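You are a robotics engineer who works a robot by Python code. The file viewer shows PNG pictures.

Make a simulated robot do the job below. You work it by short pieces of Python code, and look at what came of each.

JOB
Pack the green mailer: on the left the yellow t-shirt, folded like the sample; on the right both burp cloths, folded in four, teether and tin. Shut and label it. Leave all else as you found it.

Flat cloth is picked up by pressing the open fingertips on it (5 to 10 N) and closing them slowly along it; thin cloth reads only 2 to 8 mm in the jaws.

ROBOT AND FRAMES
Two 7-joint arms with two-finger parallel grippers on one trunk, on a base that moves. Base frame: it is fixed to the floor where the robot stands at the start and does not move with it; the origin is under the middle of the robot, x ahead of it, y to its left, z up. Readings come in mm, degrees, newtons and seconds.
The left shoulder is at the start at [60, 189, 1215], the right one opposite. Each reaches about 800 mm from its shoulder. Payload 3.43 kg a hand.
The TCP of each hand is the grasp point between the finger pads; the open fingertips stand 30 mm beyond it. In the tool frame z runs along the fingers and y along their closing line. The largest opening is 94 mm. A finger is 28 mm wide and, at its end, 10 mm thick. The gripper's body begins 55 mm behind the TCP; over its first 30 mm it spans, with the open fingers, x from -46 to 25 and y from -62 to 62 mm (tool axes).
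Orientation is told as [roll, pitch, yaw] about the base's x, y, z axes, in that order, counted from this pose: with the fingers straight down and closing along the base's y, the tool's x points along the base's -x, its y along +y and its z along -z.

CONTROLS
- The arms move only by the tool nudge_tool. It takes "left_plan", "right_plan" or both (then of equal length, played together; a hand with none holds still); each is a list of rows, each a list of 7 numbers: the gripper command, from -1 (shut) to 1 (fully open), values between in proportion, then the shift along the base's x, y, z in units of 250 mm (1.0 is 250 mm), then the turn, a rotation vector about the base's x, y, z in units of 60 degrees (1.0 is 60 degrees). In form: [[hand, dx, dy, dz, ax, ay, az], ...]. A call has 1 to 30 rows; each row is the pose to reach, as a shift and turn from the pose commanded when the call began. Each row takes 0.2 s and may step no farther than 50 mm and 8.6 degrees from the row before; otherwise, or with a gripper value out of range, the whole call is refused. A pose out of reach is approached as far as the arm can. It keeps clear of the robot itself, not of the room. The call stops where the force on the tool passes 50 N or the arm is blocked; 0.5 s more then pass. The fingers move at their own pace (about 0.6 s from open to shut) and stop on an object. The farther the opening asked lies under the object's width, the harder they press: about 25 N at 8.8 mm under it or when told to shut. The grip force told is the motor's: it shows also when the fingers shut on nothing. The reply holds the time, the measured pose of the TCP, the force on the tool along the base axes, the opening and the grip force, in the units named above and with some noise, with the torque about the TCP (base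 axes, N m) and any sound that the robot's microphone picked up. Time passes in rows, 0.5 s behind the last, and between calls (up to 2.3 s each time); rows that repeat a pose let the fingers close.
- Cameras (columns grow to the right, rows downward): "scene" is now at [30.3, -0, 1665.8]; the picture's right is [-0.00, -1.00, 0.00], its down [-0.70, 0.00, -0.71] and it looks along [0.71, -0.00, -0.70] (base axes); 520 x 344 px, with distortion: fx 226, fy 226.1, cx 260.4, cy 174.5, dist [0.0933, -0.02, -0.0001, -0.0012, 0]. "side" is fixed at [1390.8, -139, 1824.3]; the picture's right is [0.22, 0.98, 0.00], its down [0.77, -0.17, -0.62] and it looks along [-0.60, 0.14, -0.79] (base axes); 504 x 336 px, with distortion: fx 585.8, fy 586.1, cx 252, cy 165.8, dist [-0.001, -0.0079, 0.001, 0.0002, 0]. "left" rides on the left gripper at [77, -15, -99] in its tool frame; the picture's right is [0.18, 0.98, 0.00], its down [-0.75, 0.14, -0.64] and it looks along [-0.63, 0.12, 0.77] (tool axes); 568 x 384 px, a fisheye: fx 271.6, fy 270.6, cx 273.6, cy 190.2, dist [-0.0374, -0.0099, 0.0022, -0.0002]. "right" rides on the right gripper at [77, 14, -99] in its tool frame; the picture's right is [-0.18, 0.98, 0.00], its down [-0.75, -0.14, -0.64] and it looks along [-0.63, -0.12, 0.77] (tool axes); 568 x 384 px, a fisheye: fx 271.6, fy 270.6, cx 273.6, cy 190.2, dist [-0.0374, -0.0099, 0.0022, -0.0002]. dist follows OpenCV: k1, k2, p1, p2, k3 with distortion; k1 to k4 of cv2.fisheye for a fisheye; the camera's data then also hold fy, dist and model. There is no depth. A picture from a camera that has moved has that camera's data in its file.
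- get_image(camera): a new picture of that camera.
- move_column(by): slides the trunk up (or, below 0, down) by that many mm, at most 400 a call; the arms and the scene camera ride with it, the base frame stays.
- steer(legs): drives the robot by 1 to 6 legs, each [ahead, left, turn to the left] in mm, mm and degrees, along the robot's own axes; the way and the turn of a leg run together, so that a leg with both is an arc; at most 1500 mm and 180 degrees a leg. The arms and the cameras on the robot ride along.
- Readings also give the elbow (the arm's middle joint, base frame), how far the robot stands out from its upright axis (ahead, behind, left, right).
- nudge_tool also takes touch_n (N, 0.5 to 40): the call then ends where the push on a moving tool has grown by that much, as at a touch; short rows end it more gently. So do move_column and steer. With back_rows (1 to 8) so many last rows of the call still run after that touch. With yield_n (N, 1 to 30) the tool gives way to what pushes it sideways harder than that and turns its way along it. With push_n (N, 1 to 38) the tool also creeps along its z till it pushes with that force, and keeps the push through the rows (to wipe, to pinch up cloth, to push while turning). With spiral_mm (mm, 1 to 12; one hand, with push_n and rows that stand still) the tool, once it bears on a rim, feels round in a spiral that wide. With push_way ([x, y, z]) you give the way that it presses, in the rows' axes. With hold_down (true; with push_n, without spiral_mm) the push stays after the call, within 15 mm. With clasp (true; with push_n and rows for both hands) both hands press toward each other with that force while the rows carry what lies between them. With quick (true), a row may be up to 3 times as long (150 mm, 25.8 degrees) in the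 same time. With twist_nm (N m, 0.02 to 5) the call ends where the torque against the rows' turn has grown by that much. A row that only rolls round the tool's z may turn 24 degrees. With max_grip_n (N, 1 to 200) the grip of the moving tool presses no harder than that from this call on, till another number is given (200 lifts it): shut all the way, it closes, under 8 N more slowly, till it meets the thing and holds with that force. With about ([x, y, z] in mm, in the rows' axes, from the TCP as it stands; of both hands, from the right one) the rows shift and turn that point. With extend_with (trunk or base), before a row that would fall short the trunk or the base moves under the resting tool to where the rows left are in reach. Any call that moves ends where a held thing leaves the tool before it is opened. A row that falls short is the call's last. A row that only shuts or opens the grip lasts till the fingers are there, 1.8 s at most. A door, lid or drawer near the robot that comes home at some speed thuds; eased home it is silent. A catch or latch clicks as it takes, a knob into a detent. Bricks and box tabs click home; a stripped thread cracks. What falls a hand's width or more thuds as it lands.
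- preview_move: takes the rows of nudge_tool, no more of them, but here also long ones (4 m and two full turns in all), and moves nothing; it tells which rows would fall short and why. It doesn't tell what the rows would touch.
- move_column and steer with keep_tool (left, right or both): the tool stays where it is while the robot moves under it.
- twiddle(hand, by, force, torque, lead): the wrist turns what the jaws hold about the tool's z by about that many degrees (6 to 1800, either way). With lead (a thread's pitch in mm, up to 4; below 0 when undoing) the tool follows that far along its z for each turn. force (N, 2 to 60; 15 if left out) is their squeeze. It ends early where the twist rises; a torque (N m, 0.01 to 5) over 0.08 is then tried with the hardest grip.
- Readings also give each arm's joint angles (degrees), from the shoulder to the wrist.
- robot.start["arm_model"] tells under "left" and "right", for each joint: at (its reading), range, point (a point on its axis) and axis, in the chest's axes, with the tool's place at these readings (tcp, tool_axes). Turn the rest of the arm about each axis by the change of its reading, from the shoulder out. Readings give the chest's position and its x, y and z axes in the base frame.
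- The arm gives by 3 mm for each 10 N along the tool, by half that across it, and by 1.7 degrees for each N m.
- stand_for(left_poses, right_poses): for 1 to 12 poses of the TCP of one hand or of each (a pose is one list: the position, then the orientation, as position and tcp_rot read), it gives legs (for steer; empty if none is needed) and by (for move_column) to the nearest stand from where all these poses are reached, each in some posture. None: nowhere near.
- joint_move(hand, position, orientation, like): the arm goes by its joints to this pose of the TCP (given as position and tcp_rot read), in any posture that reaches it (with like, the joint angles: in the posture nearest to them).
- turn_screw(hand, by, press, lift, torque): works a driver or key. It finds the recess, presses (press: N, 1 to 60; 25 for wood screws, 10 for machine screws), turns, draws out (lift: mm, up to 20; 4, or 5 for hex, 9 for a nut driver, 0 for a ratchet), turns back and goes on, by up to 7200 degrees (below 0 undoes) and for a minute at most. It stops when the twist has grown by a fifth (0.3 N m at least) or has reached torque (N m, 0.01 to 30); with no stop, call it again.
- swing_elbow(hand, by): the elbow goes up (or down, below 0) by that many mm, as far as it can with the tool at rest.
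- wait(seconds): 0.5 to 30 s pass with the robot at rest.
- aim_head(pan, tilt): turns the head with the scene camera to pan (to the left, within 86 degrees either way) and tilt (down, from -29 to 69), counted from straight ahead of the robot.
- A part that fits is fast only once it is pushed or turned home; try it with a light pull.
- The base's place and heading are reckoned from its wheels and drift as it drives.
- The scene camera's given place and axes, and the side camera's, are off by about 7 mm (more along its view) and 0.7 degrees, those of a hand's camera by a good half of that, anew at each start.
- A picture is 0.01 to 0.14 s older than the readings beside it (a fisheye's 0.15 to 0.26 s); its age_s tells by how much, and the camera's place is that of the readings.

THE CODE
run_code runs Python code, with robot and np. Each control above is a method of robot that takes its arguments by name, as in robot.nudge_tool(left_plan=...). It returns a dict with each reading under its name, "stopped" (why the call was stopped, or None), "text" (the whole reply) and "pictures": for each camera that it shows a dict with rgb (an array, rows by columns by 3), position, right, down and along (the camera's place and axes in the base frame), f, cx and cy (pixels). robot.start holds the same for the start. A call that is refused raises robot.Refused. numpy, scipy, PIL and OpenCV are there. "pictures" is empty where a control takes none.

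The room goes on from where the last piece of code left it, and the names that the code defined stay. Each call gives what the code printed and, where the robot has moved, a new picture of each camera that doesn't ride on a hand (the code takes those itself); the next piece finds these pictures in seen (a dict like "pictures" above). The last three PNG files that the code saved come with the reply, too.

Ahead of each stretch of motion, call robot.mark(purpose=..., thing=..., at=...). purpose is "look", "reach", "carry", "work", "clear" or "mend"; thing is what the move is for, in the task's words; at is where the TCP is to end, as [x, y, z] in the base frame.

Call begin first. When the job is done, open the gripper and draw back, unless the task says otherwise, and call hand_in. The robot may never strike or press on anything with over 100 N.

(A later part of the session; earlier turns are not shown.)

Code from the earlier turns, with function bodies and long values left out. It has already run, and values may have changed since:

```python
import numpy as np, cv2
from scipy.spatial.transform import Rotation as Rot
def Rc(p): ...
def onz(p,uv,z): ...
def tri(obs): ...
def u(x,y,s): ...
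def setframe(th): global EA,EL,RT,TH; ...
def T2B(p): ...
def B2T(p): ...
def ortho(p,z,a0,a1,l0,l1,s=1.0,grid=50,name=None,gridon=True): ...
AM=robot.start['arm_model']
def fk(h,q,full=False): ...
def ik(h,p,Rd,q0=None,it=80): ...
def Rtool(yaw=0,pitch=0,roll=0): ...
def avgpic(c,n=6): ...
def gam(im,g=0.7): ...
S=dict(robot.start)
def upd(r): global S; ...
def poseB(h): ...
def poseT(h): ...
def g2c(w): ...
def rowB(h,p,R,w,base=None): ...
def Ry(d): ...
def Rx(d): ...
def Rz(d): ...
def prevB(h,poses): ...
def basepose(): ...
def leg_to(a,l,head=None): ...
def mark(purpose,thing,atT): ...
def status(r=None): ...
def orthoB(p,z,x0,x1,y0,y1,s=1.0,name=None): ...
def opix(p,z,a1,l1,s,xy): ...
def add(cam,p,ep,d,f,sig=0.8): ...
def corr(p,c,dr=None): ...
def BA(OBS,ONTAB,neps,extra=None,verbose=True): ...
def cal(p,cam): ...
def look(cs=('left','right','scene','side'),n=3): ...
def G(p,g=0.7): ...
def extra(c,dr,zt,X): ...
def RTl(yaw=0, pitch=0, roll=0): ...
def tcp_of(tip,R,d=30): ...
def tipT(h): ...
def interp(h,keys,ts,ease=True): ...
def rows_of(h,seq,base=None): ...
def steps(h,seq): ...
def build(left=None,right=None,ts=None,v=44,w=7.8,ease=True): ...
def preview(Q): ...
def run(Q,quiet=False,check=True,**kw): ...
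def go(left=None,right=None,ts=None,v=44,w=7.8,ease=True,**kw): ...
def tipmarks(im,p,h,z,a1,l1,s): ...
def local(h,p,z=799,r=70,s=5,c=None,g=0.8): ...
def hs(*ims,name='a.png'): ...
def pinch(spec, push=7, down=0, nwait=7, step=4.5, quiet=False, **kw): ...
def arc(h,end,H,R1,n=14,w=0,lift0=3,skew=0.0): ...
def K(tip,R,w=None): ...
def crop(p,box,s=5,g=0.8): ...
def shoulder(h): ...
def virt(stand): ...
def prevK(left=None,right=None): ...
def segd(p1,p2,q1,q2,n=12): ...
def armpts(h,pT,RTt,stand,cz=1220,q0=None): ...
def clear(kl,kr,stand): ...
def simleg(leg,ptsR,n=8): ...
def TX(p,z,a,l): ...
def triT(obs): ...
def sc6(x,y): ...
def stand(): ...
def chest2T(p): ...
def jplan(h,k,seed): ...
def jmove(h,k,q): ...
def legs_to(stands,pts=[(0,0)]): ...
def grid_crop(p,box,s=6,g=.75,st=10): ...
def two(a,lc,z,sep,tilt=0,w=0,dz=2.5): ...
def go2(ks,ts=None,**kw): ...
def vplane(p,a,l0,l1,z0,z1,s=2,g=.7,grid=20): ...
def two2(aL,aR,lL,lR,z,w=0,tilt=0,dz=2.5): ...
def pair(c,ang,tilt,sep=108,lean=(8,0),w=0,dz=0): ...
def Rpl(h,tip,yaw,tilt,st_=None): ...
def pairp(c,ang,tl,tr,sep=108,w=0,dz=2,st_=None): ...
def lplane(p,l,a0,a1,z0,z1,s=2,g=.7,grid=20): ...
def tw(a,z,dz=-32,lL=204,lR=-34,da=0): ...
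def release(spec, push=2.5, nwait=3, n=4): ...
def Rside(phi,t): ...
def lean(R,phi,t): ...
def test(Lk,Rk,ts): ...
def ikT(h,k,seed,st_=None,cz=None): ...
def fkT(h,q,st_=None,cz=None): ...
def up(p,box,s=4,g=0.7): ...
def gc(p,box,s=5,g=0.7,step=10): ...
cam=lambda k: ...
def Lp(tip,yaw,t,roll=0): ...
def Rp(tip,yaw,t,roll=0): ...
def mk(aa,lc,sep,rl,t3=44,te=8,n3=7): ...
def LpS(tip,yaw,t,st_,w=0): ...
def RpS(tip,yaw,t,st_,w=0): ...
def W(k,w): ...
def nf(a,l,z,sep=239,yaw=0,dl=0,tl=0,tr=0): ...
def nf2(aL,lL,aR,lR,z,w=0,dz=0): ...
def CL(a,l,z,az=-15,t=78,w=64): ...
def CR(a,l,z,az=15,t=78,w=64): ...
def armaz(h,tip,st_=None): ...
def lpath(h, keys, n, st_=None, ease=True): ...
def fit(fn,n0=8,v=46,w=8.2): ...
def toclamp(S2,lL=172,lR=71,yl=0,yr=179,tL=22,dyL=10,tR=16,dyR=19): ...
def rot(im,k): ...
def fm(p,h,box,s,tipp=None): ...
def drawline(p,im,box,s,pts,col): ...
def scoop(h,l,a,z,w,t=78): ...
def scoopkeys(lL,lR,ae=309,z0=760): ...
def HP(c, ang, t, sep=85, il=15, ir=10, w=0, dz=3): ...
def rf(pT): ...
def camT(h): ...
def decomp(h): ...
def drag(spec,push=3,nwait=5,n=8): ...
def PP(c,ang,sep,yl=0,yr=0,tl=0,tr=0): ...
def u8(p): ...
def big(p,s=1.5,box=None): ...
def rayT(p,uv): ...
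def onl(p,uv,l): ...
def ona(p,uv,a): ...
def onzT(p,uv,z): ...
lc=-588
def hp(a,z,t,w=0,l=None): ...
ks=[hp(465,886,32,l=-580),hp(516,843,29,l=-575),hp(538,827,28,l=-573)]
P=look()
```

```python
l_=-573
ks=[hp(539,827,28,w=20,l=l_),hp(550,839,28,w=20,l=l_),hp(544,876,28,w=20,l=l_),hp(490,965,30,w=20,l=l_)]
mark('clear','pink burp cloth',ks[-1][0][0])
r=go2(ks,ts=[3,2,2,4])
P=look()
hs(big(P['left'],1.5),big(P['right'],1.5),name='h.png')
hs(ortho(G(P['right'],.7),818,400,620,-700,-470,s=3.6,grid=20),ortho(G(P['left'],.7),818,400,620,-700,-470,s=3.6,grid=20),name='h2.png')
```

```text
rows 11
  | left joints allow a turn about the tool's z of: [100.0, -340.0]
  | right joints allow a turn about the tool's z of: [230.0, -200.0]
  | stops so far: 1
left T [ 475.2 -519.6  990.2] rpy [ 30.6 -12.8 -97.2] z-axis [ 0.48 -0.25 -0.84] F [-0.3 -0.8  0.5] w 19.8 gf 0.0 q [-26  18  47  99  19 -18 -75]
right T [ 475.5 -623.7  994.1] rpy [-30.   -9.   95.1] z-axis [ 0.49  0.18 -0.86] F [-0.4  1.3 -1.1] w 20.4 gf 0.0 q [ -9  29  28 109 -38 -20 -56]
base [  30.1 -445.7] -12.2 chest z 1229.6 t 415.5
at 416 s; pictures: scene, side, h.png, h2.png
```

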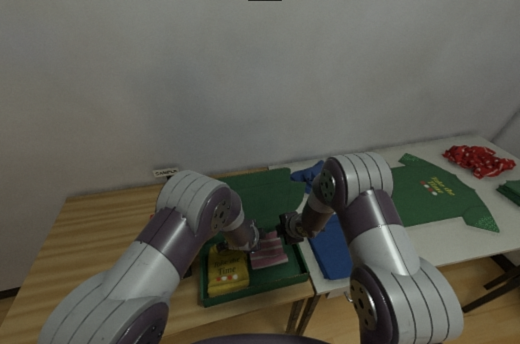

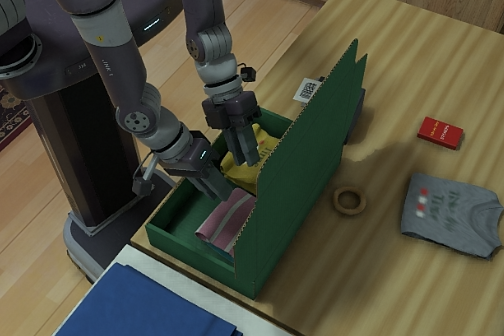

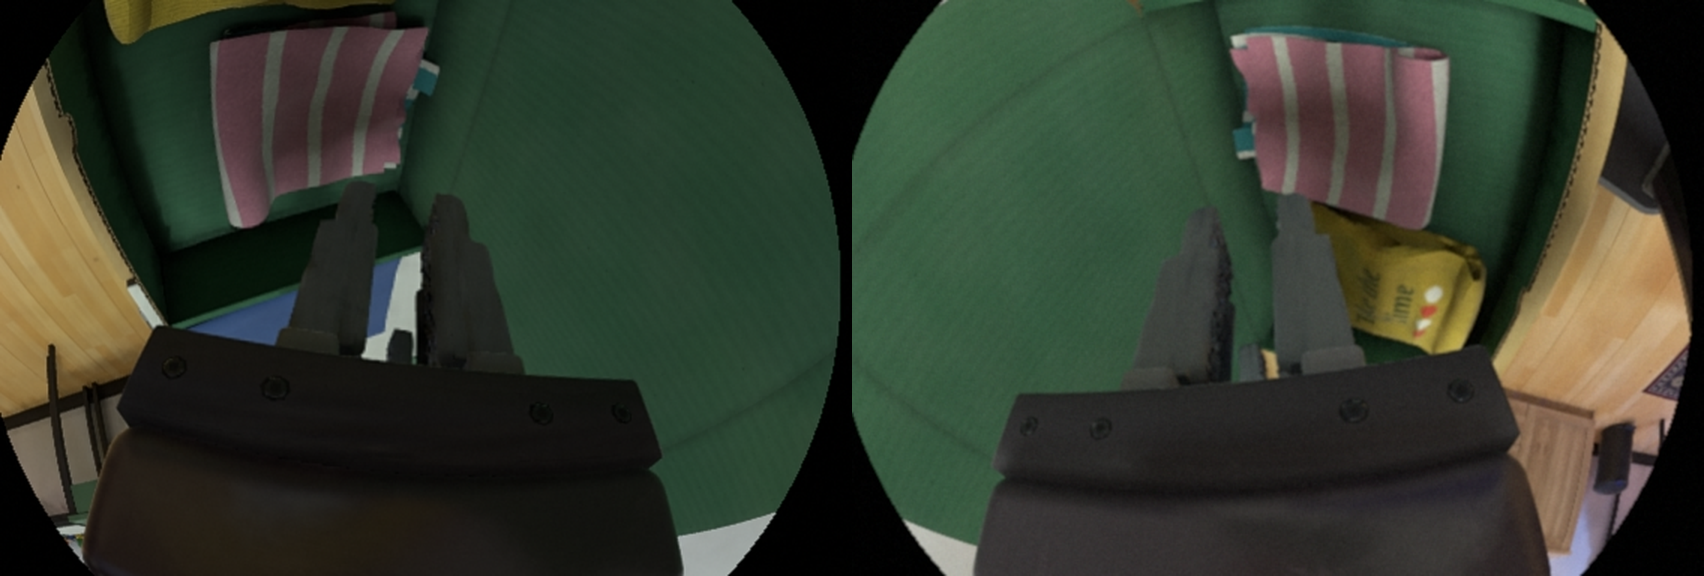

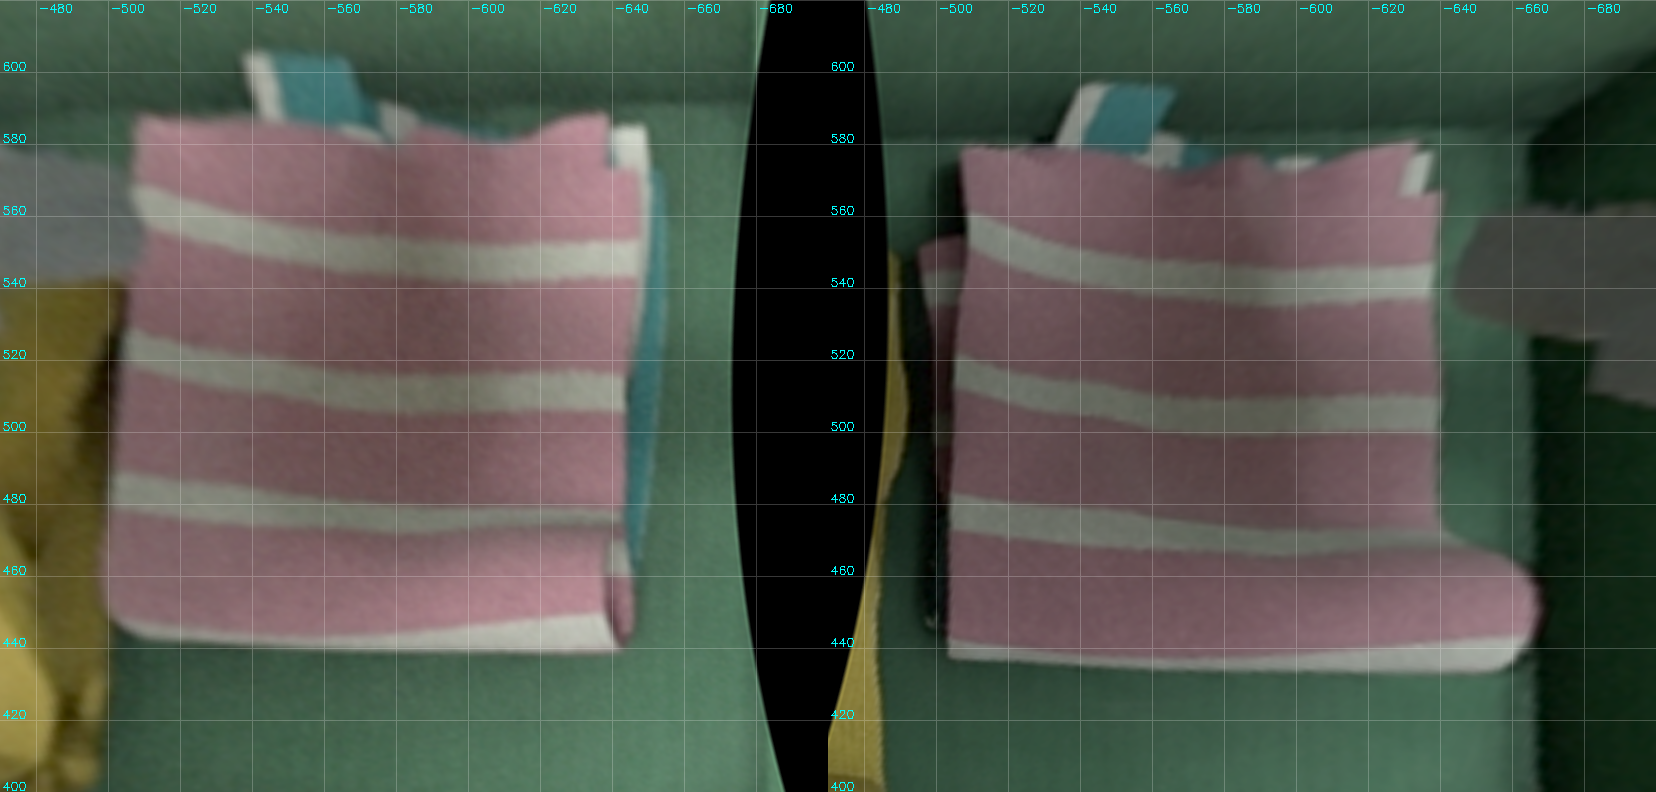

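```python
hs(ortho(G(P['side'],.7),808,580,860,-500,-50,s=3.4,grid=20),name='h.png')
print(triT([(P['left'],(250/1.5,222/1.5)),(P['right'],((1426-852)/1.5,60/1.5))]))
```

```text
(array([ 449.5, -643.5,  835.3]), array([0.7, 0.7]))
at 416 s; pictures: h.png
```

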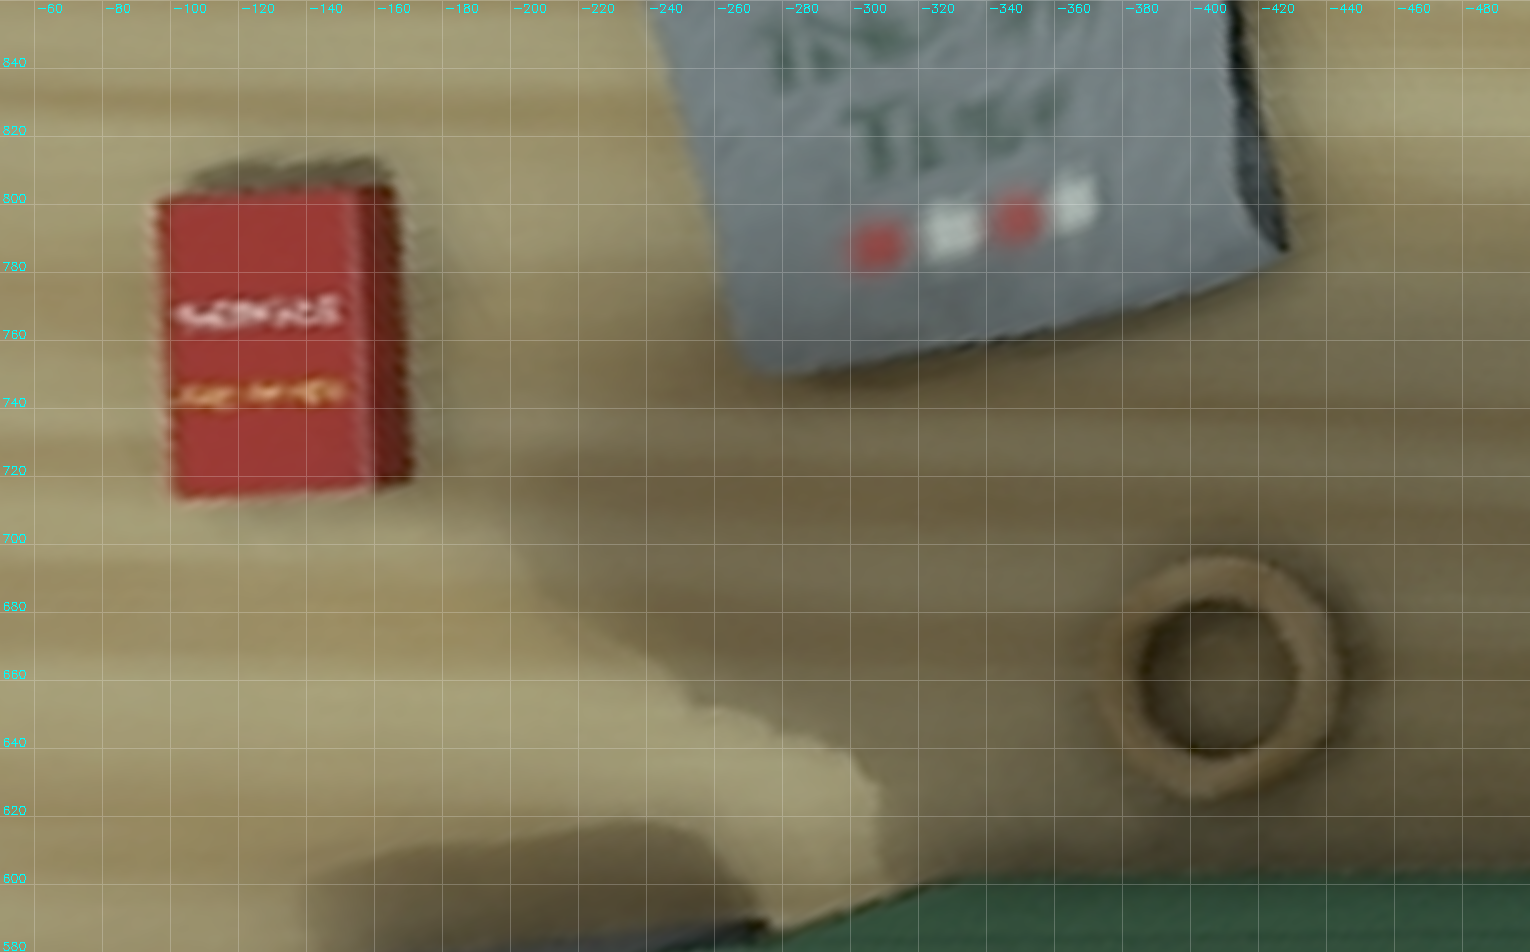

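```python
t,R,pts,axs=fk('left',np.zeros(7),True); print(np.round(t),np.round(R,2)); 
for p_,a_ in zip(pts,axs): print(np.round(p_),np.round(a_,2))
am=robot.start['arm_model']
for h in am:
    print(h,[j['range'] for j in am[h]['joints']] if 'joints' in am[h] else am[h])
print({k:v for k,v in S.items() if 'elbow' in k or 'stands' in k or 'chest' in k or 'trunk' in k or 'head' in k})
```

```text
[ 57. 189. 793.] [[ 1.  0. -0.]
 [-0.  1. -0.]
 [ 0.  0.  1.]]
[  58.  189. -100.] [-0.  0.  1.]
[ 58. 189.   0.] [0. 1. 0.]
[ 58. 189. 159.] [0. 1. 0.]
[ 92. 189. 318.] [0. 1. 0.]
[ 57. 189. 404.] [ 0.  0. -1.]
[ 57. 189. 588.] [ 0.  1. -0.]
[ 57. 189. 658.] [ 0.  0. -1.]
left {'at': [-6.42, 32.3, 24.5, 97.03, 0.16, 26.25, 6.49], 'range': [[-129.0, 129.0], [-18.0, 155.0], [-26.0, 95.0], [2.0, 147.0], [-164.0, 164.0], [-115.0, 55.0], [-172.0, 172.0]], 'point': [[58.1, 188.8, -99.5], [58.0, 188.8, 0.5], [142.0, 179.3, 134.8], [292.8, 162.4, 193.0], [361.8, 154.6, 130.8], [442.7, 145.5, -34.2], [442.7, 145.4, -104.2]], 'axis': [[-0.0017, 0.0, 1.0], [0.1119, 0.9937, 0.0002], [0.1119, 0.9937, 0.0002], [0.1119, 0.9937, 0.0002], [-0.4398, 0.0494, 0.8967], [0.1094, 0.994, -0.001], [-0.0002, 0.0011, 1.0]], 'slides': [False, False, False, False, False, False, False], 'tcp': [442.7, 145.3, -239.2], 'tool_axes': [[-1.0, -0.0037, -0.0002], [-0.0037, 1.0, -0.0011], [0.0002, -0.0011, -1.0]]}
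right {'at': [-7.58, 24.35, 35.31, 119.86, 0.21, 0.21, 7.57], 'range': [[-129.0, 129.0], [-18.0, 155.0], [-26.0, 95.0], [2.0, 147.0], [-164.0, 164.0], [-115.0, 55.0], [-172.0, 172.0]], 'point': [[58.1, -188.8, -99.5], [58.0, -188.8, 0.5], [122.6, -180.2, 145.3], [275.7, -159.8, 195.8], [311.0, -155.2, 109.6], [312.8, -154.9, -74.3], [313.3, -154.9, -144.3]], 'axis': [[0.0017, 0.0, -1.0], [-0.1318, 0.9913, -0.0002], [-0.1318, 0.9913, -0.0002], [-0.1318, 0.9913, -0.0002], [0.0102, 0.0011, -0.9999], [-0.1282, 0.9917, -0.0002], [0.0065, 0.0006, -1.0]], 'slides': [False, False, False, False, False, False, False], 'tcp': [314.2, -154.8, -279.3], 'tool_axes': [[-1.0, 0.0035, -0.0065], [0.0035, 1.0, 0.0007], [0.0065, 0.0006, -1.0]]}
{'left_elbow': [493.2, -63.0, 1415.0], 'right_elbow': [666.0, -247.2, 1425.1], 'trunk travel left (down, up)': [-802.0, 188.0], 'robot x, y, heading': [345.0, -283.8, 34.5], 'stands out': [510.0, 250.0, 280.0, 270.0], 'chest position': [345.1, -282.2, 1229.6], 'chest axes': [[0.8251, 0.565, -0.0017], [-0.565, 0.8251, 0.0003], [0.0016, 0.0007, 1.0]], 'head pan, tilt': [0.0, 44.6]}
at 416 s; pictures: none, as the robot has not moved
```

```python
hs(vplane(P['side'],598,-790,-240,780,1200,s=2.6,g=.55),name='h.png')
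hs(vplane(P['scene'],596,-790,-240,780,1200,s=2.6,g=.55),name='h2.png')
```

```text
at 416 s; pictures: h.png, h2.png
```

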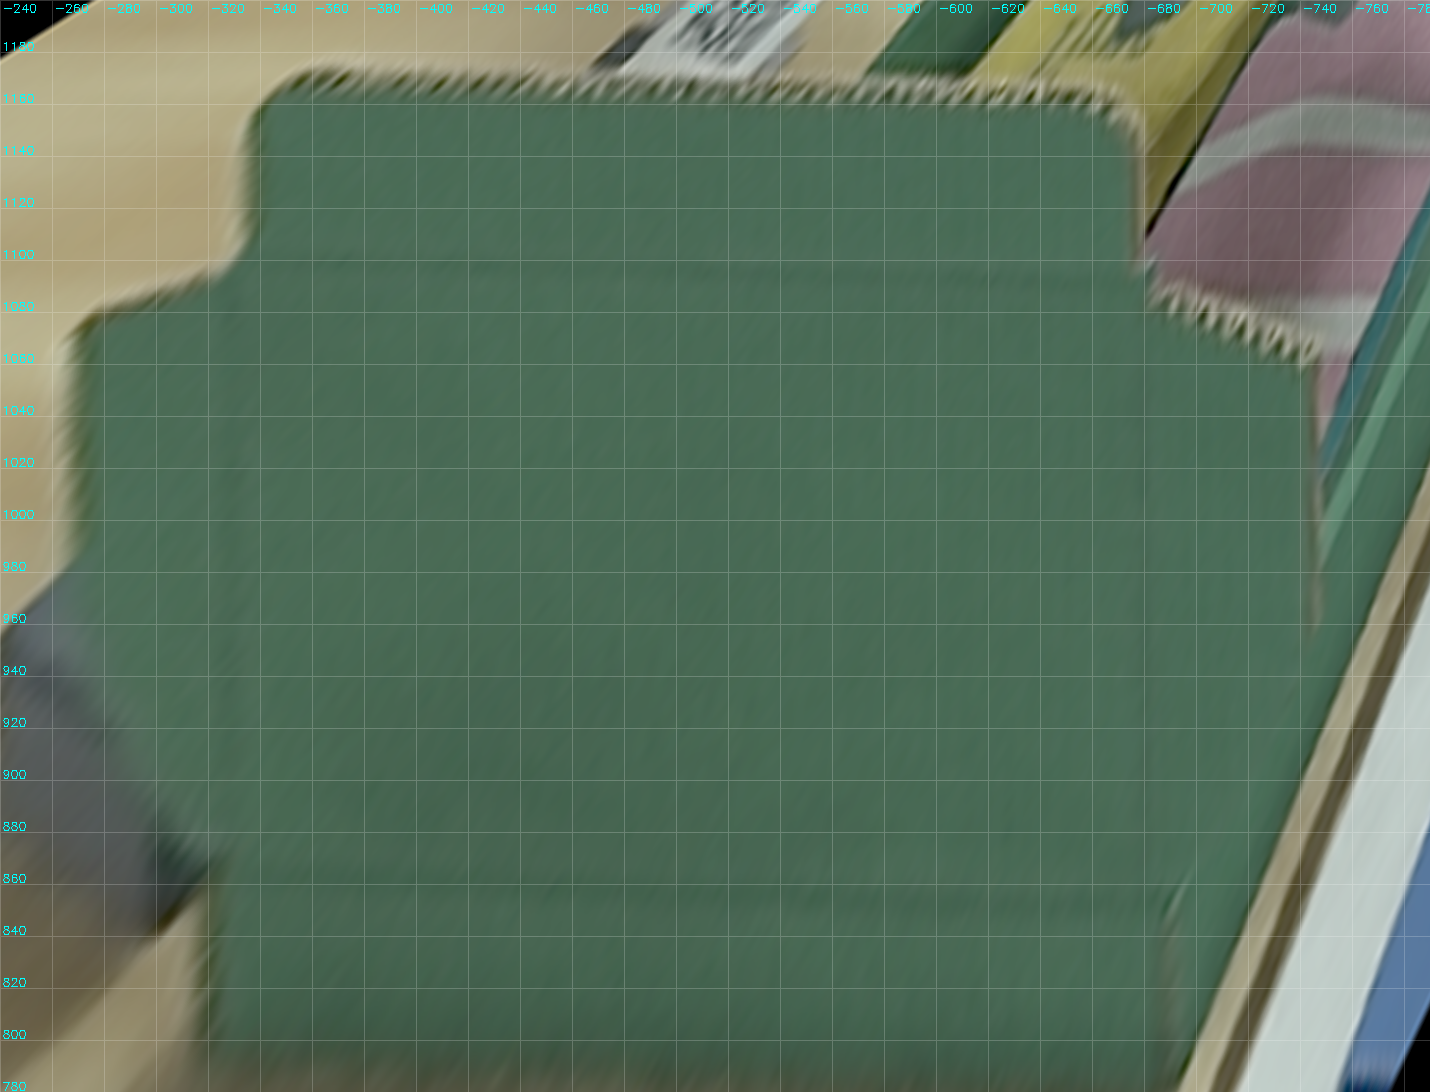

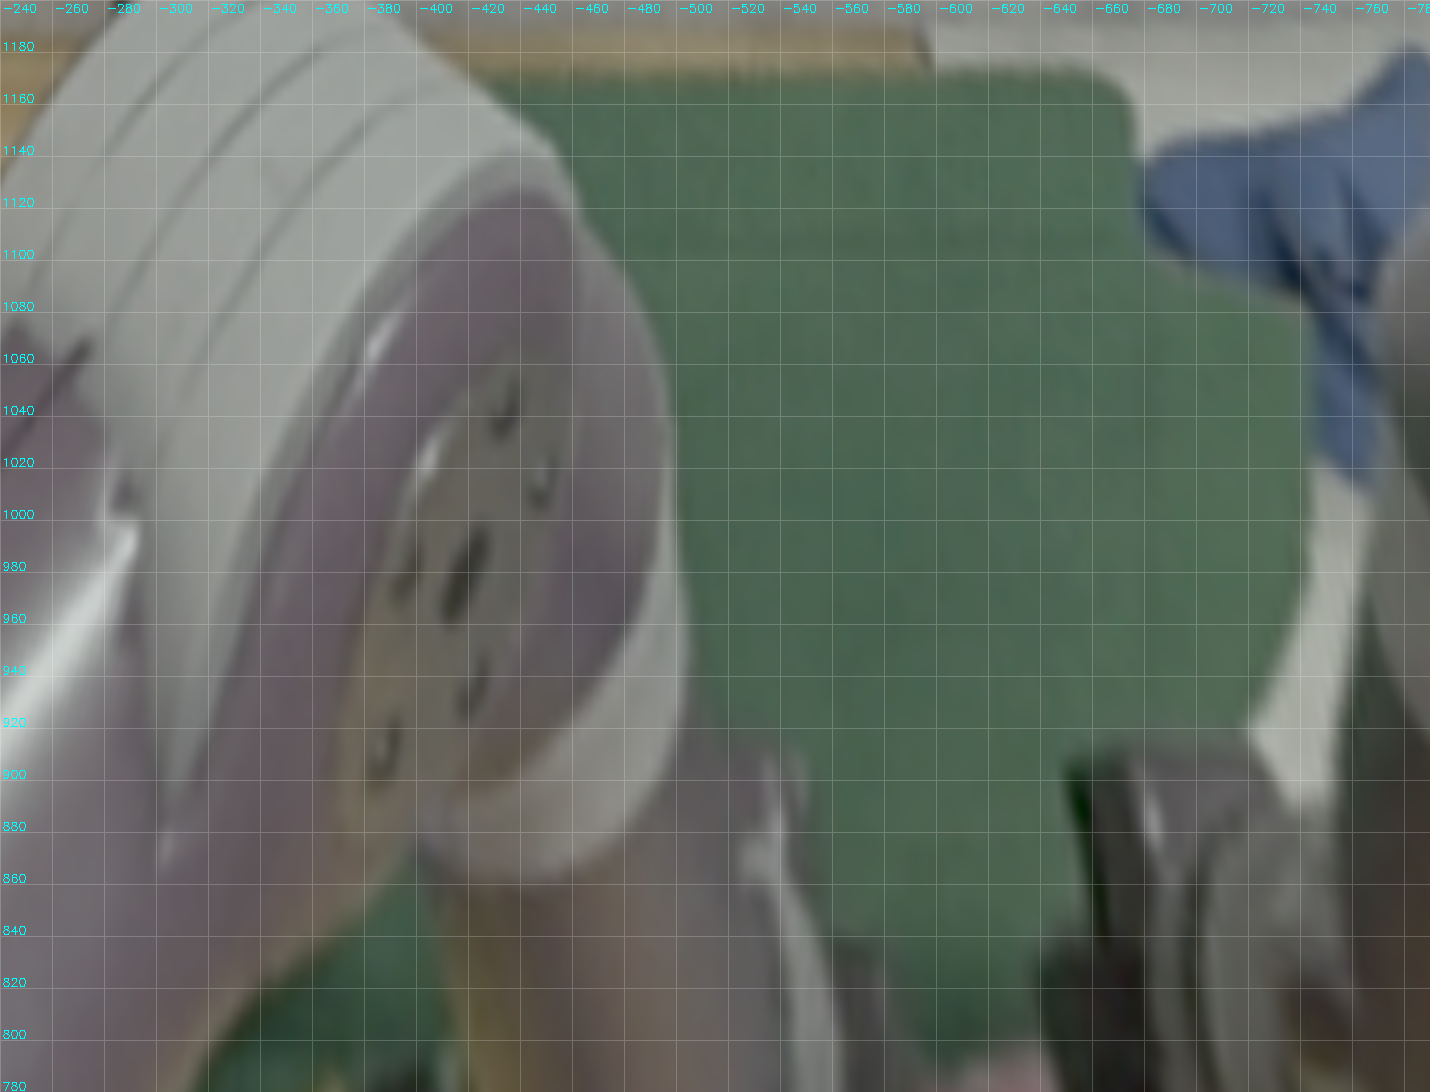

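```python
from matplotlib.path import Path as MPath
```

```text
Traceback (most recent call last):
  File "code174", line 1, in <module>
    from matplotlib.path import Path as MPath
ModuleNotFoundError: No module named 'matplotlib'
at 416 s; pictures: none, as the robot has not moved
```

```python
from scipy.spatial import cKDTree
poly=np.array([(-323,798),(-323,866),(-300,890),(-280,930),(-270,980),(-270,1080),(-330,1097),(-335,1160),(-350,1170),(-665,1170),(-678,1160),(-680,1097),(-746,1080),(-746,980),(-735,930),(-715,890),(-697,866),(-697,798)],np.float32)
LID=np.array([(598,l,z) for l in np.arange(-750,-265,6.) for z in np.arange(798,1175,6.) if cv2.pointPolygonTest(poly,(float(l),float(z)),True)>-2])
def boxpts(a0,a1,l0,l1,z0,z1,s=10.):
    g=np.array(np.meshgrid(np.linspace(a0,a1,max(2,int((a1-a0)/s)+1)),np.linspace(l0,l1,max(2,int((l1-l0)/s)+1)),np.linspace(z0,z1,max(2,int((z1-z0)/s)+1)))).reshape(3,-1).T
    return g
WALLS=np.r_[boxpts(360,364,-697,-323,800,871,6),boxpts(360,597,-333,-323,800,871,6),boxpts(360,597,-699,-688,800,871,6)]
DISP=np.r_[boxpts(467,590,-280,-150,800,874),boxpts(434,470,-265,-186,868,872)]
OBS={'lid':cKDTree(LID),'walls':cKDTree(WALLS),'disp':cKDTree(DISP)}
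def spheres(h,q,st_,cz,w=30):
    t,R,pts,axs=fk(h,np.array(q,float),True); out=[]
    def seg(a,b,r,n,nm): out.extend([(p,r,nm) for p in np.linspace(a,b,n)])
    seg(pts[1],pts[2],62,4,'upper'); seg(pts[2],pts[3],60,4,'upper'); seg(pts[3],pts[4],55,3,'elbow'); seg(pts[4],pts[5],46,6,'fore'); out.append((pts[5],52,'wrist'))
    seg(pts[5],t-R[:,2]*100,45,4,'hand')
    for x in (-30,10):
        for y in (-46,-15,15,46):
            for z in (-70,-90): out.append((t+R@[x,y,z],19,'body'))
    s_=-15 if h=='left' else 14
    out.append((t+R@[80,s_,-105],26,'cam')); out.append((t+R@[85,s_,-145],20,'cable'))
    for sg in (-1,1):
        for z in (-45,-25,-5): out.append((t+R@[0,sg*(w/2+10),z],16,'finger'))
        for x in (-8,8):
            for z in (12,24): out.append((t+R@[x,sg*(w/2+5),z],6.5,'tip'))
    M=Rz(st_[2]); C=np.array([o[0] for o in out])@M.T+[st_[0],st_[1],cz]
    return C,np.array([o[1] for o in out],float),[o[2] for o in out]
def gap(h,q,st_,cz,w=30,obs=None):
    C,r_,nm=spheres(h,q,st_,cz,w); res={}
    for k,T_ in (obs or OBS).items():
        d=T_.query(C)[0]-r_; i=np.argmin(d); res[k]=(int(round(d[i])),nm[i])
    return res
def sol(h,k,st_,cz,seeds=None):
    best=None
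    M=Rz(-st_[2]); p=M@(np.array(k[0])-[st_[0],st_[1],cz]); R=M@k[1]
    for s_ in seeds or [[0,45,35,75,a5,a6,a7] for a5,a6 in ((0,20),(60,-30),(-60,-30),(60,30),(-60,30)) for a7 in (0,-100,100)]:
        q,e=ik(h,p,R,s_)
        if e<1: yield q
for st_ in [(200,-230,0),(250,-200,0),(300,-200,0),(300,-150,0),(250,-150,0),(300,-130,-15),(330,-200,-10)]:
    for yaw in (-90,90):
        for t in (20,30,40):
            for az in (-90,-105):
                k=K((690,-408,808),lean(RTl(yaw+(az+90)),az,t),40)
                qs=list(sol('left',k,st_,1230))
                seen_=set()
                for q in qs:
                    key=(np.sign(q[5]),round(q[4]/60))
                    if key in seen_: continue
                    seen_.add(key); g=gap('left',q,st_,1230,40)
                    if g['lid'][0]>=22: print(st_,yaw,t,az,np.round(q).astype(int),g['lid'],g['disp'])
```

```text
-200, 0) 90 30 -105 [-38  69  28  55  63  31  57] (39, 'body') (68, 'body')
(300, -200, 0) 90 30 -105 [ -38   71   23   59 -115  -31 -125] (39, 'body') (67, 'body')
(300, -200, 0) 90 40 -90 [-37  63  42  54 100  32  33] (26, 'fore') (42, 'body')
(300, -200, 0) 90 40 -90 [ -37   63   42   55  -80  -32 -148] (26, 'fore') (42, 'body')
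(300, -200, 0) 90 40 -105 [-34  71  30  53  77  39  41] (43, 'body') (65, 'body')
(300, -200, 0) 90 40 -105 [ -34   71   30   53 -103  -39 -139] (43, 'body') (65, 'body')
(300, -150, 0) -90 20 -105 [-46  78  19  43  32  34 -84] (24, 'fore') (84, 'body')
(300, -150, 0) -90 20 -105 [ -46   92  -14   66 -145  -31   92] (28, 'fore') (84, 'body')
(300, -150, 0) -90 30 -105 [-43  71  46  18  45  39 -96] (25, 'fore') (74, 'body')
(300, -150, 0) -90 30 -105 [ -43   85    2   62 -121  -31   66] (35, 'body') (74, 'body')
(300, -150, 0) -90 40 -90 [ -42   65   68    4   67   31 -104] (26, 'fore') (53, 'body')
(300, -150, 0) -90 40 -90 [-42  73  25  58 -80 -29  38] (27, 'body') (53, 'body')
(300, -150, 0) -90 40 -90 [ -42   67   43   42   91   29 -132] (25, 'fore') (53, 'body')
(300, -150, 0) -90 40 -90 [ -42   65   68    4 -113  -31   75] (26, 'fore') (53, 'body')
(300, -150, 0) -90 40 -105 [ -39   74   53    8   58   44 -109] (39, 'body') (68, 'body')
(300, -150, 0) -90 40 -105 [ -39   80   17   52 -106  -38   50] (39, 'body') (68, 'body')
(300, -150, 0) 90 20 -105 [-46  79  15  47  33  33  95] (25, 'fore') (74, 'body')
(300, -150, 0) 90 20 -105 [ -46   85    0   58 -145  -31  -88] (28, 'fore') (73, 'body')
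(300, -150, 0) 90 30 -105 [-43  77  20  48  55  33  70] (35, 'fore') (67, 'body')
(300, -150, 0) 90 30 -105 [ -43   80   13   54 -123  -32 -112] (36, 'fore') (68, 'body')
(300, -150, 0) 90 40 -90 [-42  69  35  49  95  29  43] (26, 'fore') (42, 'body')
(300, -150, 0) 90 40 -90 [ -42   71   30   54  -82  -29 -140] (27, 'fore') (42, 'body')
(300, -150, 0) 90 40 -90 [-42  64  52  31  84  29  57] (25, 'fore') (42, 'body')
(300, -150, 0) 90 40 -90 [ -42   65   67    7 -111  -31 -106] (26, 'fore') (42, 'body')
(300, -150, 0) 90 40 -105 [-39  78  23  47  73  38  52] (43, 'body') (65, 'body')
(300, -150, 0) 90 40 -105 [ -39   78   22   48 -107  -38 -129] (43, 'body') (65, 'body')
(250, -150, 0) -90 30 -105 [ -39   96   -7   47 -135  -40   80] (22, 'fore') (75, 'body')
(250, -150, 0) -90 40 -105 [ -36   90   29    9   52   50 -104] (38, 'fore') (68, 'body')
(250, -150, 0) -90 40 -105 [ -36   93    4   41 -119  -44   64] (39, 'fore') (68, 'body')
(250, -150, 0) 90 40 -105 [-36  91  11  35  59  44  66] (38, 'fore') (65, 'body')
(250, -150, 0) 90 40 -105 [ -36   92    9   37 -120  -44 -115] (38, 'fore') (65, 'body')
(300, -130, -15) -90 20 -90 [ -37   84  -12   83 -123  -15   88] (27, 'body') (65, 'cam')
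(300, -130, -15) -90 20 -105 [-35  64  42  36  34  30 -83] (30, 'body') (84, 'body')
(300, -130, -15) -90 20 -105 [ -35   85  -11   77 -133  -23   83] (30, 'body') (83, 'body')
(300, -130, -15) -90 30 -90 [-34  69  22  69 -82 -19  45] (27, 'body') (60, 'cam')
(300, -130, -15) -90 30 -105 [ -31   61   59   20   51   33 -100] (34, 'fore') (75, 'body')
(300, -130, -15) -90 30 -105 [ -31   76   11   69 -105  -26   52] (35, 'body') (74, 'body')
(300, -130, -15) -90 40 -90 [ -31   56   81    4   76   28 -110] (27, 'body') (53, 'body')
(300, -130, -15) -90 40 -90 [ -31   56   62   35   98   27 -135] (27, 'body') (53, 'body')
(300, -130, -15) -90 40 -90 [-31  63  40  57 -68 -29  28] (27, 'body') (53, 'body')
(300, -130, -15) -90 40 -90 [ -31   56   81    4 -104  -27   69] (27, 'body') (53, 'body')
(300, -130, -15) -90 40 -105 [ -28   64   68    7   64   39 -113] (39, 'body') (68, 'body')
(300, -130, -15) -90 40 -105 [-28  72  27  58 -93 -35  38] (39, 'body') (68, 'body')
(300, -130, -15) -90 40 -105 [-28  84  -1  78 -87 -35  31] (39, 'body') (68, 'body')
(300, -130, -15) 90 20 -90 [-37  69  22  62  47  17  98] (25, 'fore') (68, 'body')
(300, -130, -15) 90 20 -90 [ -37   85  -14   84 -123  -15  -92] (27, 'body') (68, 'body')
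(300, -130, -15) 90 20 -105 [-35  71  22  56  41  25  89] (35, 'body') (73, 'body')
(300, -130, -15) 90 20 -105 [ -35   88  -15   79 -134  -23  -97] (35, 'body') (74, 'body')
(300, -130, -15) 90 30 -90 [-34  62  39  55  87  19  57] (25, 'fore') (53, 'body')
(300, -130, -15) 90 30 -90 [ -34   70   19   71  -80  -19 -137] (27, 'body') (53, 'body')
(300, -130, -15) 90 30 -90 [-34  83  -9  88 107  20  35] (27, 'body') (53, 'body')
(300, -130, -15) 90 30 -105 [-31  69  29  55  68  27  60] (39, 'body') (68, 'body')
(300, -130, -15) 90 30 -105 [ -31   78    7   71 -105  -26 -128] (39, 'body') (68, 'body')
(300, -130, -15) 90 40 -90 [-31  61  46  52 109  28  32] (27, 'body') (42, 'body')
(300, -130, -15) 90 40 -90 [ -31   65   36   61  -66  -29 -154] (27, 'body') (42, 'body')
(300, -130, -15) 90 40 -90 [ -31   56   80    7 -102  -27 -113] (27, 'body') (42, 'body')
(300, -130, -15) 90 40 -105 [-28  70  33  53  85  35  40] (43, 'body') (65, 'body')
(300, -130, -15) 90 40 -105 [ -28   69   34   52  -95  -35 -139] (43, 'body') (65, 'body')
(300, -130, -15) 90 40 -105 [-28  88  -8  82  94  35  30] (43, 'body') (65, 'body')
(330, -200, -10) -90 20 -90 [-38  67  15  85 -84 -13  44] (27, 'body') (65, 'cam')
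(330, -200, -10) -90 20 -90 [-38  59  31  73 -96 -13  57] (27, 'body') (65, 'cam')
(330, -200, -10) -90 20 -105 [-36  49  63  37  42  26 -95] (30, 'body') (84, 'body')
(330, -200, -10) -90 20 -105 [ -37   73    3   87 -106  -18   50] (30, 'body') (84, 'body')
(330, -200, -10) -90 30 -90 [-35  56  40  71 -67 -23  24] (27, 'body') (59, 'cam')
(330, -200, -10) -90 30 -90 [ -35   48   61   53   97   21 -139] (27, 'body') (60, 'cam')
(330, -200, -10) -90 30 -105 [ -32   47   79   20   56   32 -111] (35, 'body') (75, 'body')
(330, -200, -10) -90 30 -105 [-32  63  28  74 -91 -26  31] (35, 'body') (74, 'body')
(330, -200, -10) -90 30 -105 [-32  66  22  78 -88 -26  29] (35, 'body') (74, 'body')
(330, -200, -10) -90 40 -90 [ -31   43   91   17   91   29 -133] (25, 'fore') (53, 'body')
(330, -200, -10) -90 40 -90 [-31  55  50  65 -60 -34  14] (27, 'body') (53, 'body')
(330, -200, -10) -90 40 -105 [ -28   51   85   11   69   39 -126] (39, 'body') (68, 'body')
(330, -200, -10) -90 40 -105 [-28  61  40  64 -86 -37  23] (39, 'body') (68, 'body')
(330, -200, -10) -90 40 -105 [ -28   60   43   61   93   36 -155] (39, 'body') (68, 'body')
(330, -200, -10) -90 40 -105 [ -28   51   79   19 -107  -38   50] (39, 'body') (68, 'body')
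(330, -200, -10) 90 20 -90 [-38  54  42  64  72  14  69] (27, 'body') (68, 'body')
(330, -200, -10) 90 20 -90 [ -38   69   11   88  -82  -13 -139] (27, 'body') (68, 'body')
(330, -200, -10) 90 20 -90 [-38  78  -9  99 104  14  36] (27, 'body') (68, 'body')
(330, -200, -10) 90 20 -90 [ -38   61   26   77  -92  -13 -127] (27, 'body') (68, 'body')
(330, -200, -10) 90 20 -105 [-36  59  35  65  59  20  66] (35, 'body') (73, 'body')
(330, -200, -10) 90 20 -105 [ -36   76   -1   90 -105  -18 -131] (35, 'body') (73, 'body')
(330, -200, -10) 90 30 -90 [-35  49  56  57 101  21  36] (27, 'body') (53, 'body')
(330, -200, -10) 90 30 -90 [ -35   56   41   70  -67  -23 -156] (27, 'body') (53, 'body')
(330, -200, -10) 90 30 -90 [-35  43  74  38  83  21  56] (22, 'fore') (53, 'body')
(330, -200, -10) 90 30 -105 [-32  57  43  61  82  27  40] (39, 'body') (68, 'body')
(330, -200, -10) 90 30 -105 [ -32   61   33   70  -93  -27 -146] (39, 'body') (67, 'body')
(330, -200, -10) 90 30 -105 [-32  78  -3  94  97  27  23] (39, 'body') (68, 'body')
(330, -200, -10) 90 40 -90 [-31  52  58  58 116  33  18] (27, 'body') (42, 'body')
(330, -200, -10) 90 40 -90 [ -31   55   50   65  -60  -34 -166] (27, 'body') (42, 'body')
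(330, -200, -10) 90 40 -105 [-28  60  44  61  93  36  25] (43, 'body') (65, 'body')
(330, -200, -10) 90 40 -105 [ -28   57   53   52  -91  -36 -150] (43, 'body') (65, 'body')
(330, -200, -10) 90 40 -105 [-28  53  64  41  83  37  37] (43, 'body') (65, 'body')
(330, -200, -10) 90 40 -105 [ -28   60   44   60  -87  -36 -155] (43, 'body') (65, 'body')
at 416 s; pictures: none, as the robot has not moved
```

```python
def ik3(h,k,st_,cz,q3,seed):
    m=AM[h]; keep=[list(r) for r in m['range']]
    m['range'][2]=[q3-2.01,q3+2.01]
    s_=np.array(seed,float); s_[2]=q3
    M=Rz(-st_[2]); q,e=ik(h,M@(np.array(k[0])-[st_[0],st_[1],cz]),M@k[1],s_)
    m['range'][:]=keep
    return q,e
def ringK(c,az,t,z,w):
    u=np.array([np.cos(np.radians(az+90)),np.sin(np.radians(az+90)),0])
    return K(np.array([c[0],c[1],z])+29.5*u,lean(RTl(az),az,t),w)
for st_ in [(200,-200,-20),(230,-190,-20),(260,-190,-20),(230,-160,-20),(260,-160,-20),(230,-190,-30),(260,-190,-30),(200,-160,-30),(260,-220,-30)]:
    for t,az in ((25,-105),(30,-105),(35,-105)):
        k=ringK((661,-408),az,t,808,40); out=[]
        for q3 in (15,30,45):
            q,e=ik3('left',k,st_,1230,q3,[-25,65,28,70,-91,-26,31])
            out.append((gap('left',q,st_,1230,40)['lid'],round(e)))
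        kp=ringK((497,-549),-70,t,830,30); qp,ep=ik3('left',kp,st_,1230,30,[-50,65,28,70,0,-26,0])
        print(st_,t,out,np.round(q).astype(int),'place',np.round(qp).astype(int),round(ep),gap('left',qp,st_,1230,30)['lid'])
```

```text
(200, -200, -20) 25 [((28, 'elbow'), 0), ((24, 'fore'), 0), ((16, 'fore'), 0)] [ -15   66   45   28 -140  -38   79] place [-47  60  30  66 -50  -2  47] 0 (17, 'body')
(200, -200, -20) 30 [((34, 'fore'), 0), ((28, 'fore'), 0), ((20, 'fore'), 0)] [ -13   67   45   29 -132  -40   70] place [-47  60  30  71  -9 -10   6] 0 (20, 'body')
(200, -200, -20) 35 [((36, 'body'), 0), ((32, 'fore'), 0), ((23, 'fore'), 0)] [ -11   69   45   29 -124  -42   62] place [-47  60  30  74  -6 -19   3] 0 (22, 'body')
(230, -190, -20) 25 [((32, 'body'), 0), ((32, 'body'), 0), ((26, 'fore'), 0)] [ -18   63   45   37 -135  -33   75] place [-51  60  30  67  12  -1 -11] 0 (16, 'body')
(230, -190, -20) 30 [((34, 'body'), 0), ((34, 'body'), 0), ((31, 'fore'), 0)] [ -16   63   45   39 -125  -35   64] place [-51  60  30  71   2 -11  -1] 0 (19, 'body')
(230, -190, -20) 35 [((36, 'body'), 0), ((36, 'body'), 0), ((35, 'fore'), 0)] [ -14   65   45   39 -116  -37   55] place [-51  60  30  74   2 -20  -1] 0 (22, 'body')
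(260, -190, -20) 25 [((32, 'body'), 0), ((32, 'body'), 0), ((32, 'body'), 0)] [ -21   59   45   48 -126  -28   67] place [-55  59  30  69  30  -4 -26] 0 (16, 'body')
(260, -190, -20) 30 [((34, 'body'), 0), ((34, 'body'), 0), ((34, 'body'), 0)] [ -18   60   45   49 -115  -30   55] place [-55  59  30  74  11 -13  -6] 0 (19, 'body')
(260, -190, -20) 35 [((36, 'body'), 0), ((36, 'body'), 0), ((36, 'body'), 0)] [ -16   61   45   49 -106  -34   45] place [-55  60  30  77   8 -22  -3] 0 (22, 'body')
(230, -160, -20) 25 [((32, 'body'), 0), ((28, 'fore'), 0), ((21, 'fore'), 0)] [ -21   67   45   27 -140  -36   84] place [-52  63  30  56  -8   6  11] 0 (16, 'body')
(230, -160, -20) 30 [((34, 'body'), 0), ((33, 'fore'), 0), ((25, 'fore'), 0)] [ -19   67   45   29 -130  -37   73] place [-52  63  30  62  13  -4 -11] 0 (19, 'body')
(230, -160, -20) 35 [((36, 'body'), 0), ((36, 'body'), 0), ((31, 'fore'), 0)] [ -17   68   45   30 -121  -38   64] place [-52  63  30  66   5 -13  -3] 0 (22, 'body')
(260, -160, -20) 25 [((32, 'body'), 0), ((32, 'body'), 0), ((32, 'fore'), 0)] [ -23   62   45   39 -132  -30   78] place [-56  62  30  59 -32   4  38] 0 (16, 'body')
(260, -160, -20) 30 [((34, 'body'), 0), ((34, 'body'), 0), ((34, 'body'), 0)] [ -21   63   45   41 -121  -31   65] place [-56  62  30  64  26  -7 -20] 0 (19, 'body')
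(260, -160, -20) 35 [((36, 'body'), 0), ((37, 'body'), 0), ((36, 'body'), 0)] [ -19   64   45   42 -111  -34   54] place [-56  62  30  68  13 -15  -8] 0 (22, 'body')
(230, -190, -30) 25 [((32, 'body'), 0), ((32, 'body'), 0), ((32, 'body'), 0)] [  -8   57   45   52 -123  -28   61] place [-43  57  30  76  10  -8  -6] 0 (16, 'body')
(230, -190, -30) 30 [((34, 'body'), 0), ((34, 'body'), 0), ((34, 'body'), 0)] [  -6   58   45   53 -113  -30   49] place [-44  57  30  80   6 -17  -3] 0 (19, 'body')
(230, -190, -30) 35 [((37, 'body'), 0), ((36, 'body'), 0), ((37, 'body'), 0)] [  -3   60   45   52 -105  -34   41] place [-44  58  30  83   5 -26  -1] 0 (22, 'body')
(260, -190, -30) 25 [((32, 'body'), 0), ((32, 'body'), 0), ((32, 'body'), 0)] [ -10   55   45   60 -111  -24   50] place [-48  56  30  78  19 -10 -11] 0 (16, 'body')
(260, -190, -30) 30 [((34, 'body'), 0), ((34, 'body'), 0), ((34, 'body'), 0)] [  -8   56   45   61 -101  -28   39] place [-48  57  30  82  12 -19  -5] 0 (19, 'body')
(260, -190, -30) 35 [((37, 'body'), 0), ((36, 'body'), 0), ((36, 'body'), 0)] [ -6  57  45  61 -95 -33  30] place [-48  58  30  85  10 -28  -2] 0 (22, 'body')
(200, -160, -30) 25 [((32, 'body'), 0), ((31, 'fore'), 0), ((23, 'fore'), 0)] [  -8   64   45   34 -137  -35   78] place [-41  61  30  64 -14   1  14] 1 (16, 'body')
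(200, -160, -30) 30 [((34, 'body'), 0), ((34, 'body'), 0), ((28, 'fore'), 0)] [  -6   65   45   35 -127  -36   67] place [-41  60  30  68   2  -9  -1] 0 (19, 'body')
(200, -160, -30) 35 [((37, 'body'), 0), ((37, 'body'), 0), ((33, 'fore'), 0)] [  -4   66   45   35 -119  -38   58] place [-41  61  30  72   1 -18   0] 0 (22, 'body')
(260, -220, -30) 25 [((32, 'body'), 0), ((32, 'body'), 0), ((32, 'body'), 0)] [  -7   53   45   66 -105  -24   40] place [-47  54  30  86  10 -15  -4] 0 (16, 'body')
(260, -220, -30) 30 [((34, 'body'), 0), ((34, 'body'), 0), ((34, 'body'), 0)] [ -5  54  45  66 -97 -28  30] place [-47  55  30  89   8 -25  -1] 0 (19, 'body')
(260, -220, -30) 35 [((36, 'body'), 0), ((37, 'body'), 0), ((37, 'body'), 0)] [ -2  56  45  66 -93 -33  24] place [-47  57  30  92   7 -33   0] 0 (22, 'body')
at 416 s; pictures: none, as the robot has not moved
```

```python
def qnow(h): return np.array(S[h+'_joint angles'],float)
def chk(h,seq,st_=None,cz=None,q=None,verbose=False,obs=None):
    st_=stand() if st_ is None else st_; cz=S['chest position'][2] if cz is None else cz
    q=qnow(h) if q is None else np.array(q,float); M=Rz(-st_[2]); worst={}; em=0; jump=0
    for k in seq:
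        q2,e=ik(h,M@(np.array(k[0])-[st_[0],st_[1],cz]),M@k[1],q); jump=max(jump,np.abs(q2-q).max()); q=q2; em=max(em,e)
        g=gap(h,q,st_,cz,k[2],obs)
        if verbose: print(np.round(k[0]),np.round(q).astype(int),round(e),g)
        for n_,v in g.items():
            if n_ not in worst or v[0]<worst[n_][0]: worst[n_]=v
    return np.round(q).astype(int),round(em),round(jump),worst
def lerpK(ks,n=8):
    out=[]
    for A,B in zip(ks,ks[1:]):
        rv=Rot.from_matrix(B[1]@A[1].T).as_rotvec()
        for f in np.arange(1,n+1)/n: out.append((A[0]+(B[0]-A[0])*f,Rot.from_rotvec(rv*f).as_matrix()@A[1],A[2]+(B[2]-A[2])*f))
    return out
def drivegap(qs,s0,s1,cz,n=10,obs=None):
    # straight-line approximation of one leg
    for h,q in qs.items():
        res=[gap(h,q,tuple(np.array(s0)+(np.array(s1)-np.array(s0))*f),cz,30,obs) for f in np.linspace(0,1,n)]
        print(h,{k:min(r[k] for r in res) for k in res[0]})
SE=(245,-200,-28)
V=virt(SE)
kLt=K((700,-110,950),lean(RTl(-100),-75,28),40)
kRt=K((335,-660,1000),lean(RTl(62),-45,20),40)
Q=build(left=[V(kLt)],right=[V(kRt)],ts=[10])
print(len(Q['left']),preview(Q)); cl=chk('left',Q['left']); cr=chk('right',Q['right']); print(cl,cr,sep='\n')
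drivegap({'left':cl[0],'right':cr[0]},stand(),SE,1230)
k1=K((705,-300,900),lean(RTl(-105),-100,30),40); k2=ringK((661,-408),-105,30,850,40); k3=ringK((661,-408),-105,30,808,40)
print(chk('left',lerpK([kLt,k1,k2,k3],4),SE,q=cl[0],verbose=True))
pts=[rf(V(kLt)[0])[:2],rf(V(kRt)[0])[:2],(250,-270),(250,270)]
legs,tr=legs_to([SE],pts); print(legs,tr)
```

```text
12 every row is in reach
(array([ 39,  32,  24, 119, -95, -28, -15]), 0, 13, {'lid': (91, 'tip'), 'walls': (74, 'tip'), 'disp': (70, 'tip')})
(array([ 43,   5,  37, 129, -43, -13, -90]), 0, 7, {'lid': (95, 'tip'), 'walls': (94, 'tip'), 'disp': (343, 'tip')})
left {'lid': (80, 'tip'), 'walls': (110, 'tip'), 'disp': (69, 'tip')}
right {'lid': (212, 'body'), 'walls': (128, 'tip'), 'disp': (381, 'upper')}
[ 699. -144.  964.] [ 30  35  24 117 -92 -28 -11] 0 {'lid': (128, 'body'), 'walls': (189, 'tip'), 'disp': (101, 'tip')}
[ 702. -191.  951.] [ 22  40  22 114 -91 -28  -4] 0 {'lid': (89, 'body'), 'walls': (148, 'tip'), 'disp': (96, 'tip')}
[ 705. -238.  939.] [ 15  45  19 110 -93 -29   4] 0 {'lid': (58, 'body'), 'walls': (112, 'tip'), 'disp': (92, 'tip')}
[ 708. -285.  926.] [  8  51  14 105 -97 -30  14] 0 {'lid': (45, 'body'), 'walls': (87, 'tip'), 'disp': (89, 'finger')}
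[ 704. -314.  913.] [  4  54  14 102 -95 -29  17] 0 {'lid': (42, 'body'), 'walls': (76, 'tip'), 'disp': (83, 'finger')}
[ 700. -343.  901.] [  0  58  13  98 -95 -29  21] 0 {'lid': (40, 'body'), 'walls': (66, 'finger'), 'disp': (86, 'finger')}
[ 697. -372.  888.] [ -4  62  11  94 -95 -28  26] 0 {'lid': (37, 'body'), 'walls': (64, 'finger'), 'disp': (89, 'body')}
[ 693. -401.  876.] [ -8  66   8  90 -97 -28  32] 0 {'lid': (34, 'body'), 'walls': (70, 'body'), 'disp': (94, 'body')}
[ 693. -401.  865.] [ -8  68   9  89 -97 -28  31] 0 {'lid': (34, 'body'), 'walls': (63, 'body'), 'disp': (89, 'body')}
[ 693. -401.  855.] [ -8  69   9  87 -96 -28  30] 0 {'lid': (34, 'body'), 'walls': (57, 'body'), 'disp': (85, 'body')}
[ 693. -401.  844.] [ -8  71   9  86 -95 -28  30] 0 {'lid': (34, 'body'), 'walls': (52, 'body'), 'disp': (81, 'body')}
[ 693. -401.  834.] [ -8  73   9  84 -95 -28  29] 0 {'lid': (34, 'body'), 'walls': (48, 'body'), 'disp': (79, 'body')}
(array([ -8,  73,   9,  84, -95, -28,  29]), 0, 10, {'lid': (34, 'body'), 'walls': (48, 'body'), 'disp': (79, 'body')})
[[117.77366279032017, 305.58296094481886, -15.799999999999997]] [[[ 436. -223.]
  [ 233. -859.]
  [ 217. -762.]
  [ 331. -235.]]

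 [[ 498. -185.]
  [ 251. -805.]
  [ 242. -708.]
  [ 393. -189.]]

 [[ 562. -151.]
  [ 273. -753.]
  [ 271. -655.]
  [ 457. -148.]]

 [[ 628. -121.]
  [ 299. -702.]
  [ 303. -604.]
  [ 523. -111.]]

 [[ 696.  -96.]
  [ 328. -653.]
  [ 339. -556.]
  [ 592.  -79.]]]
at 416 s; pictures: scene, side
```

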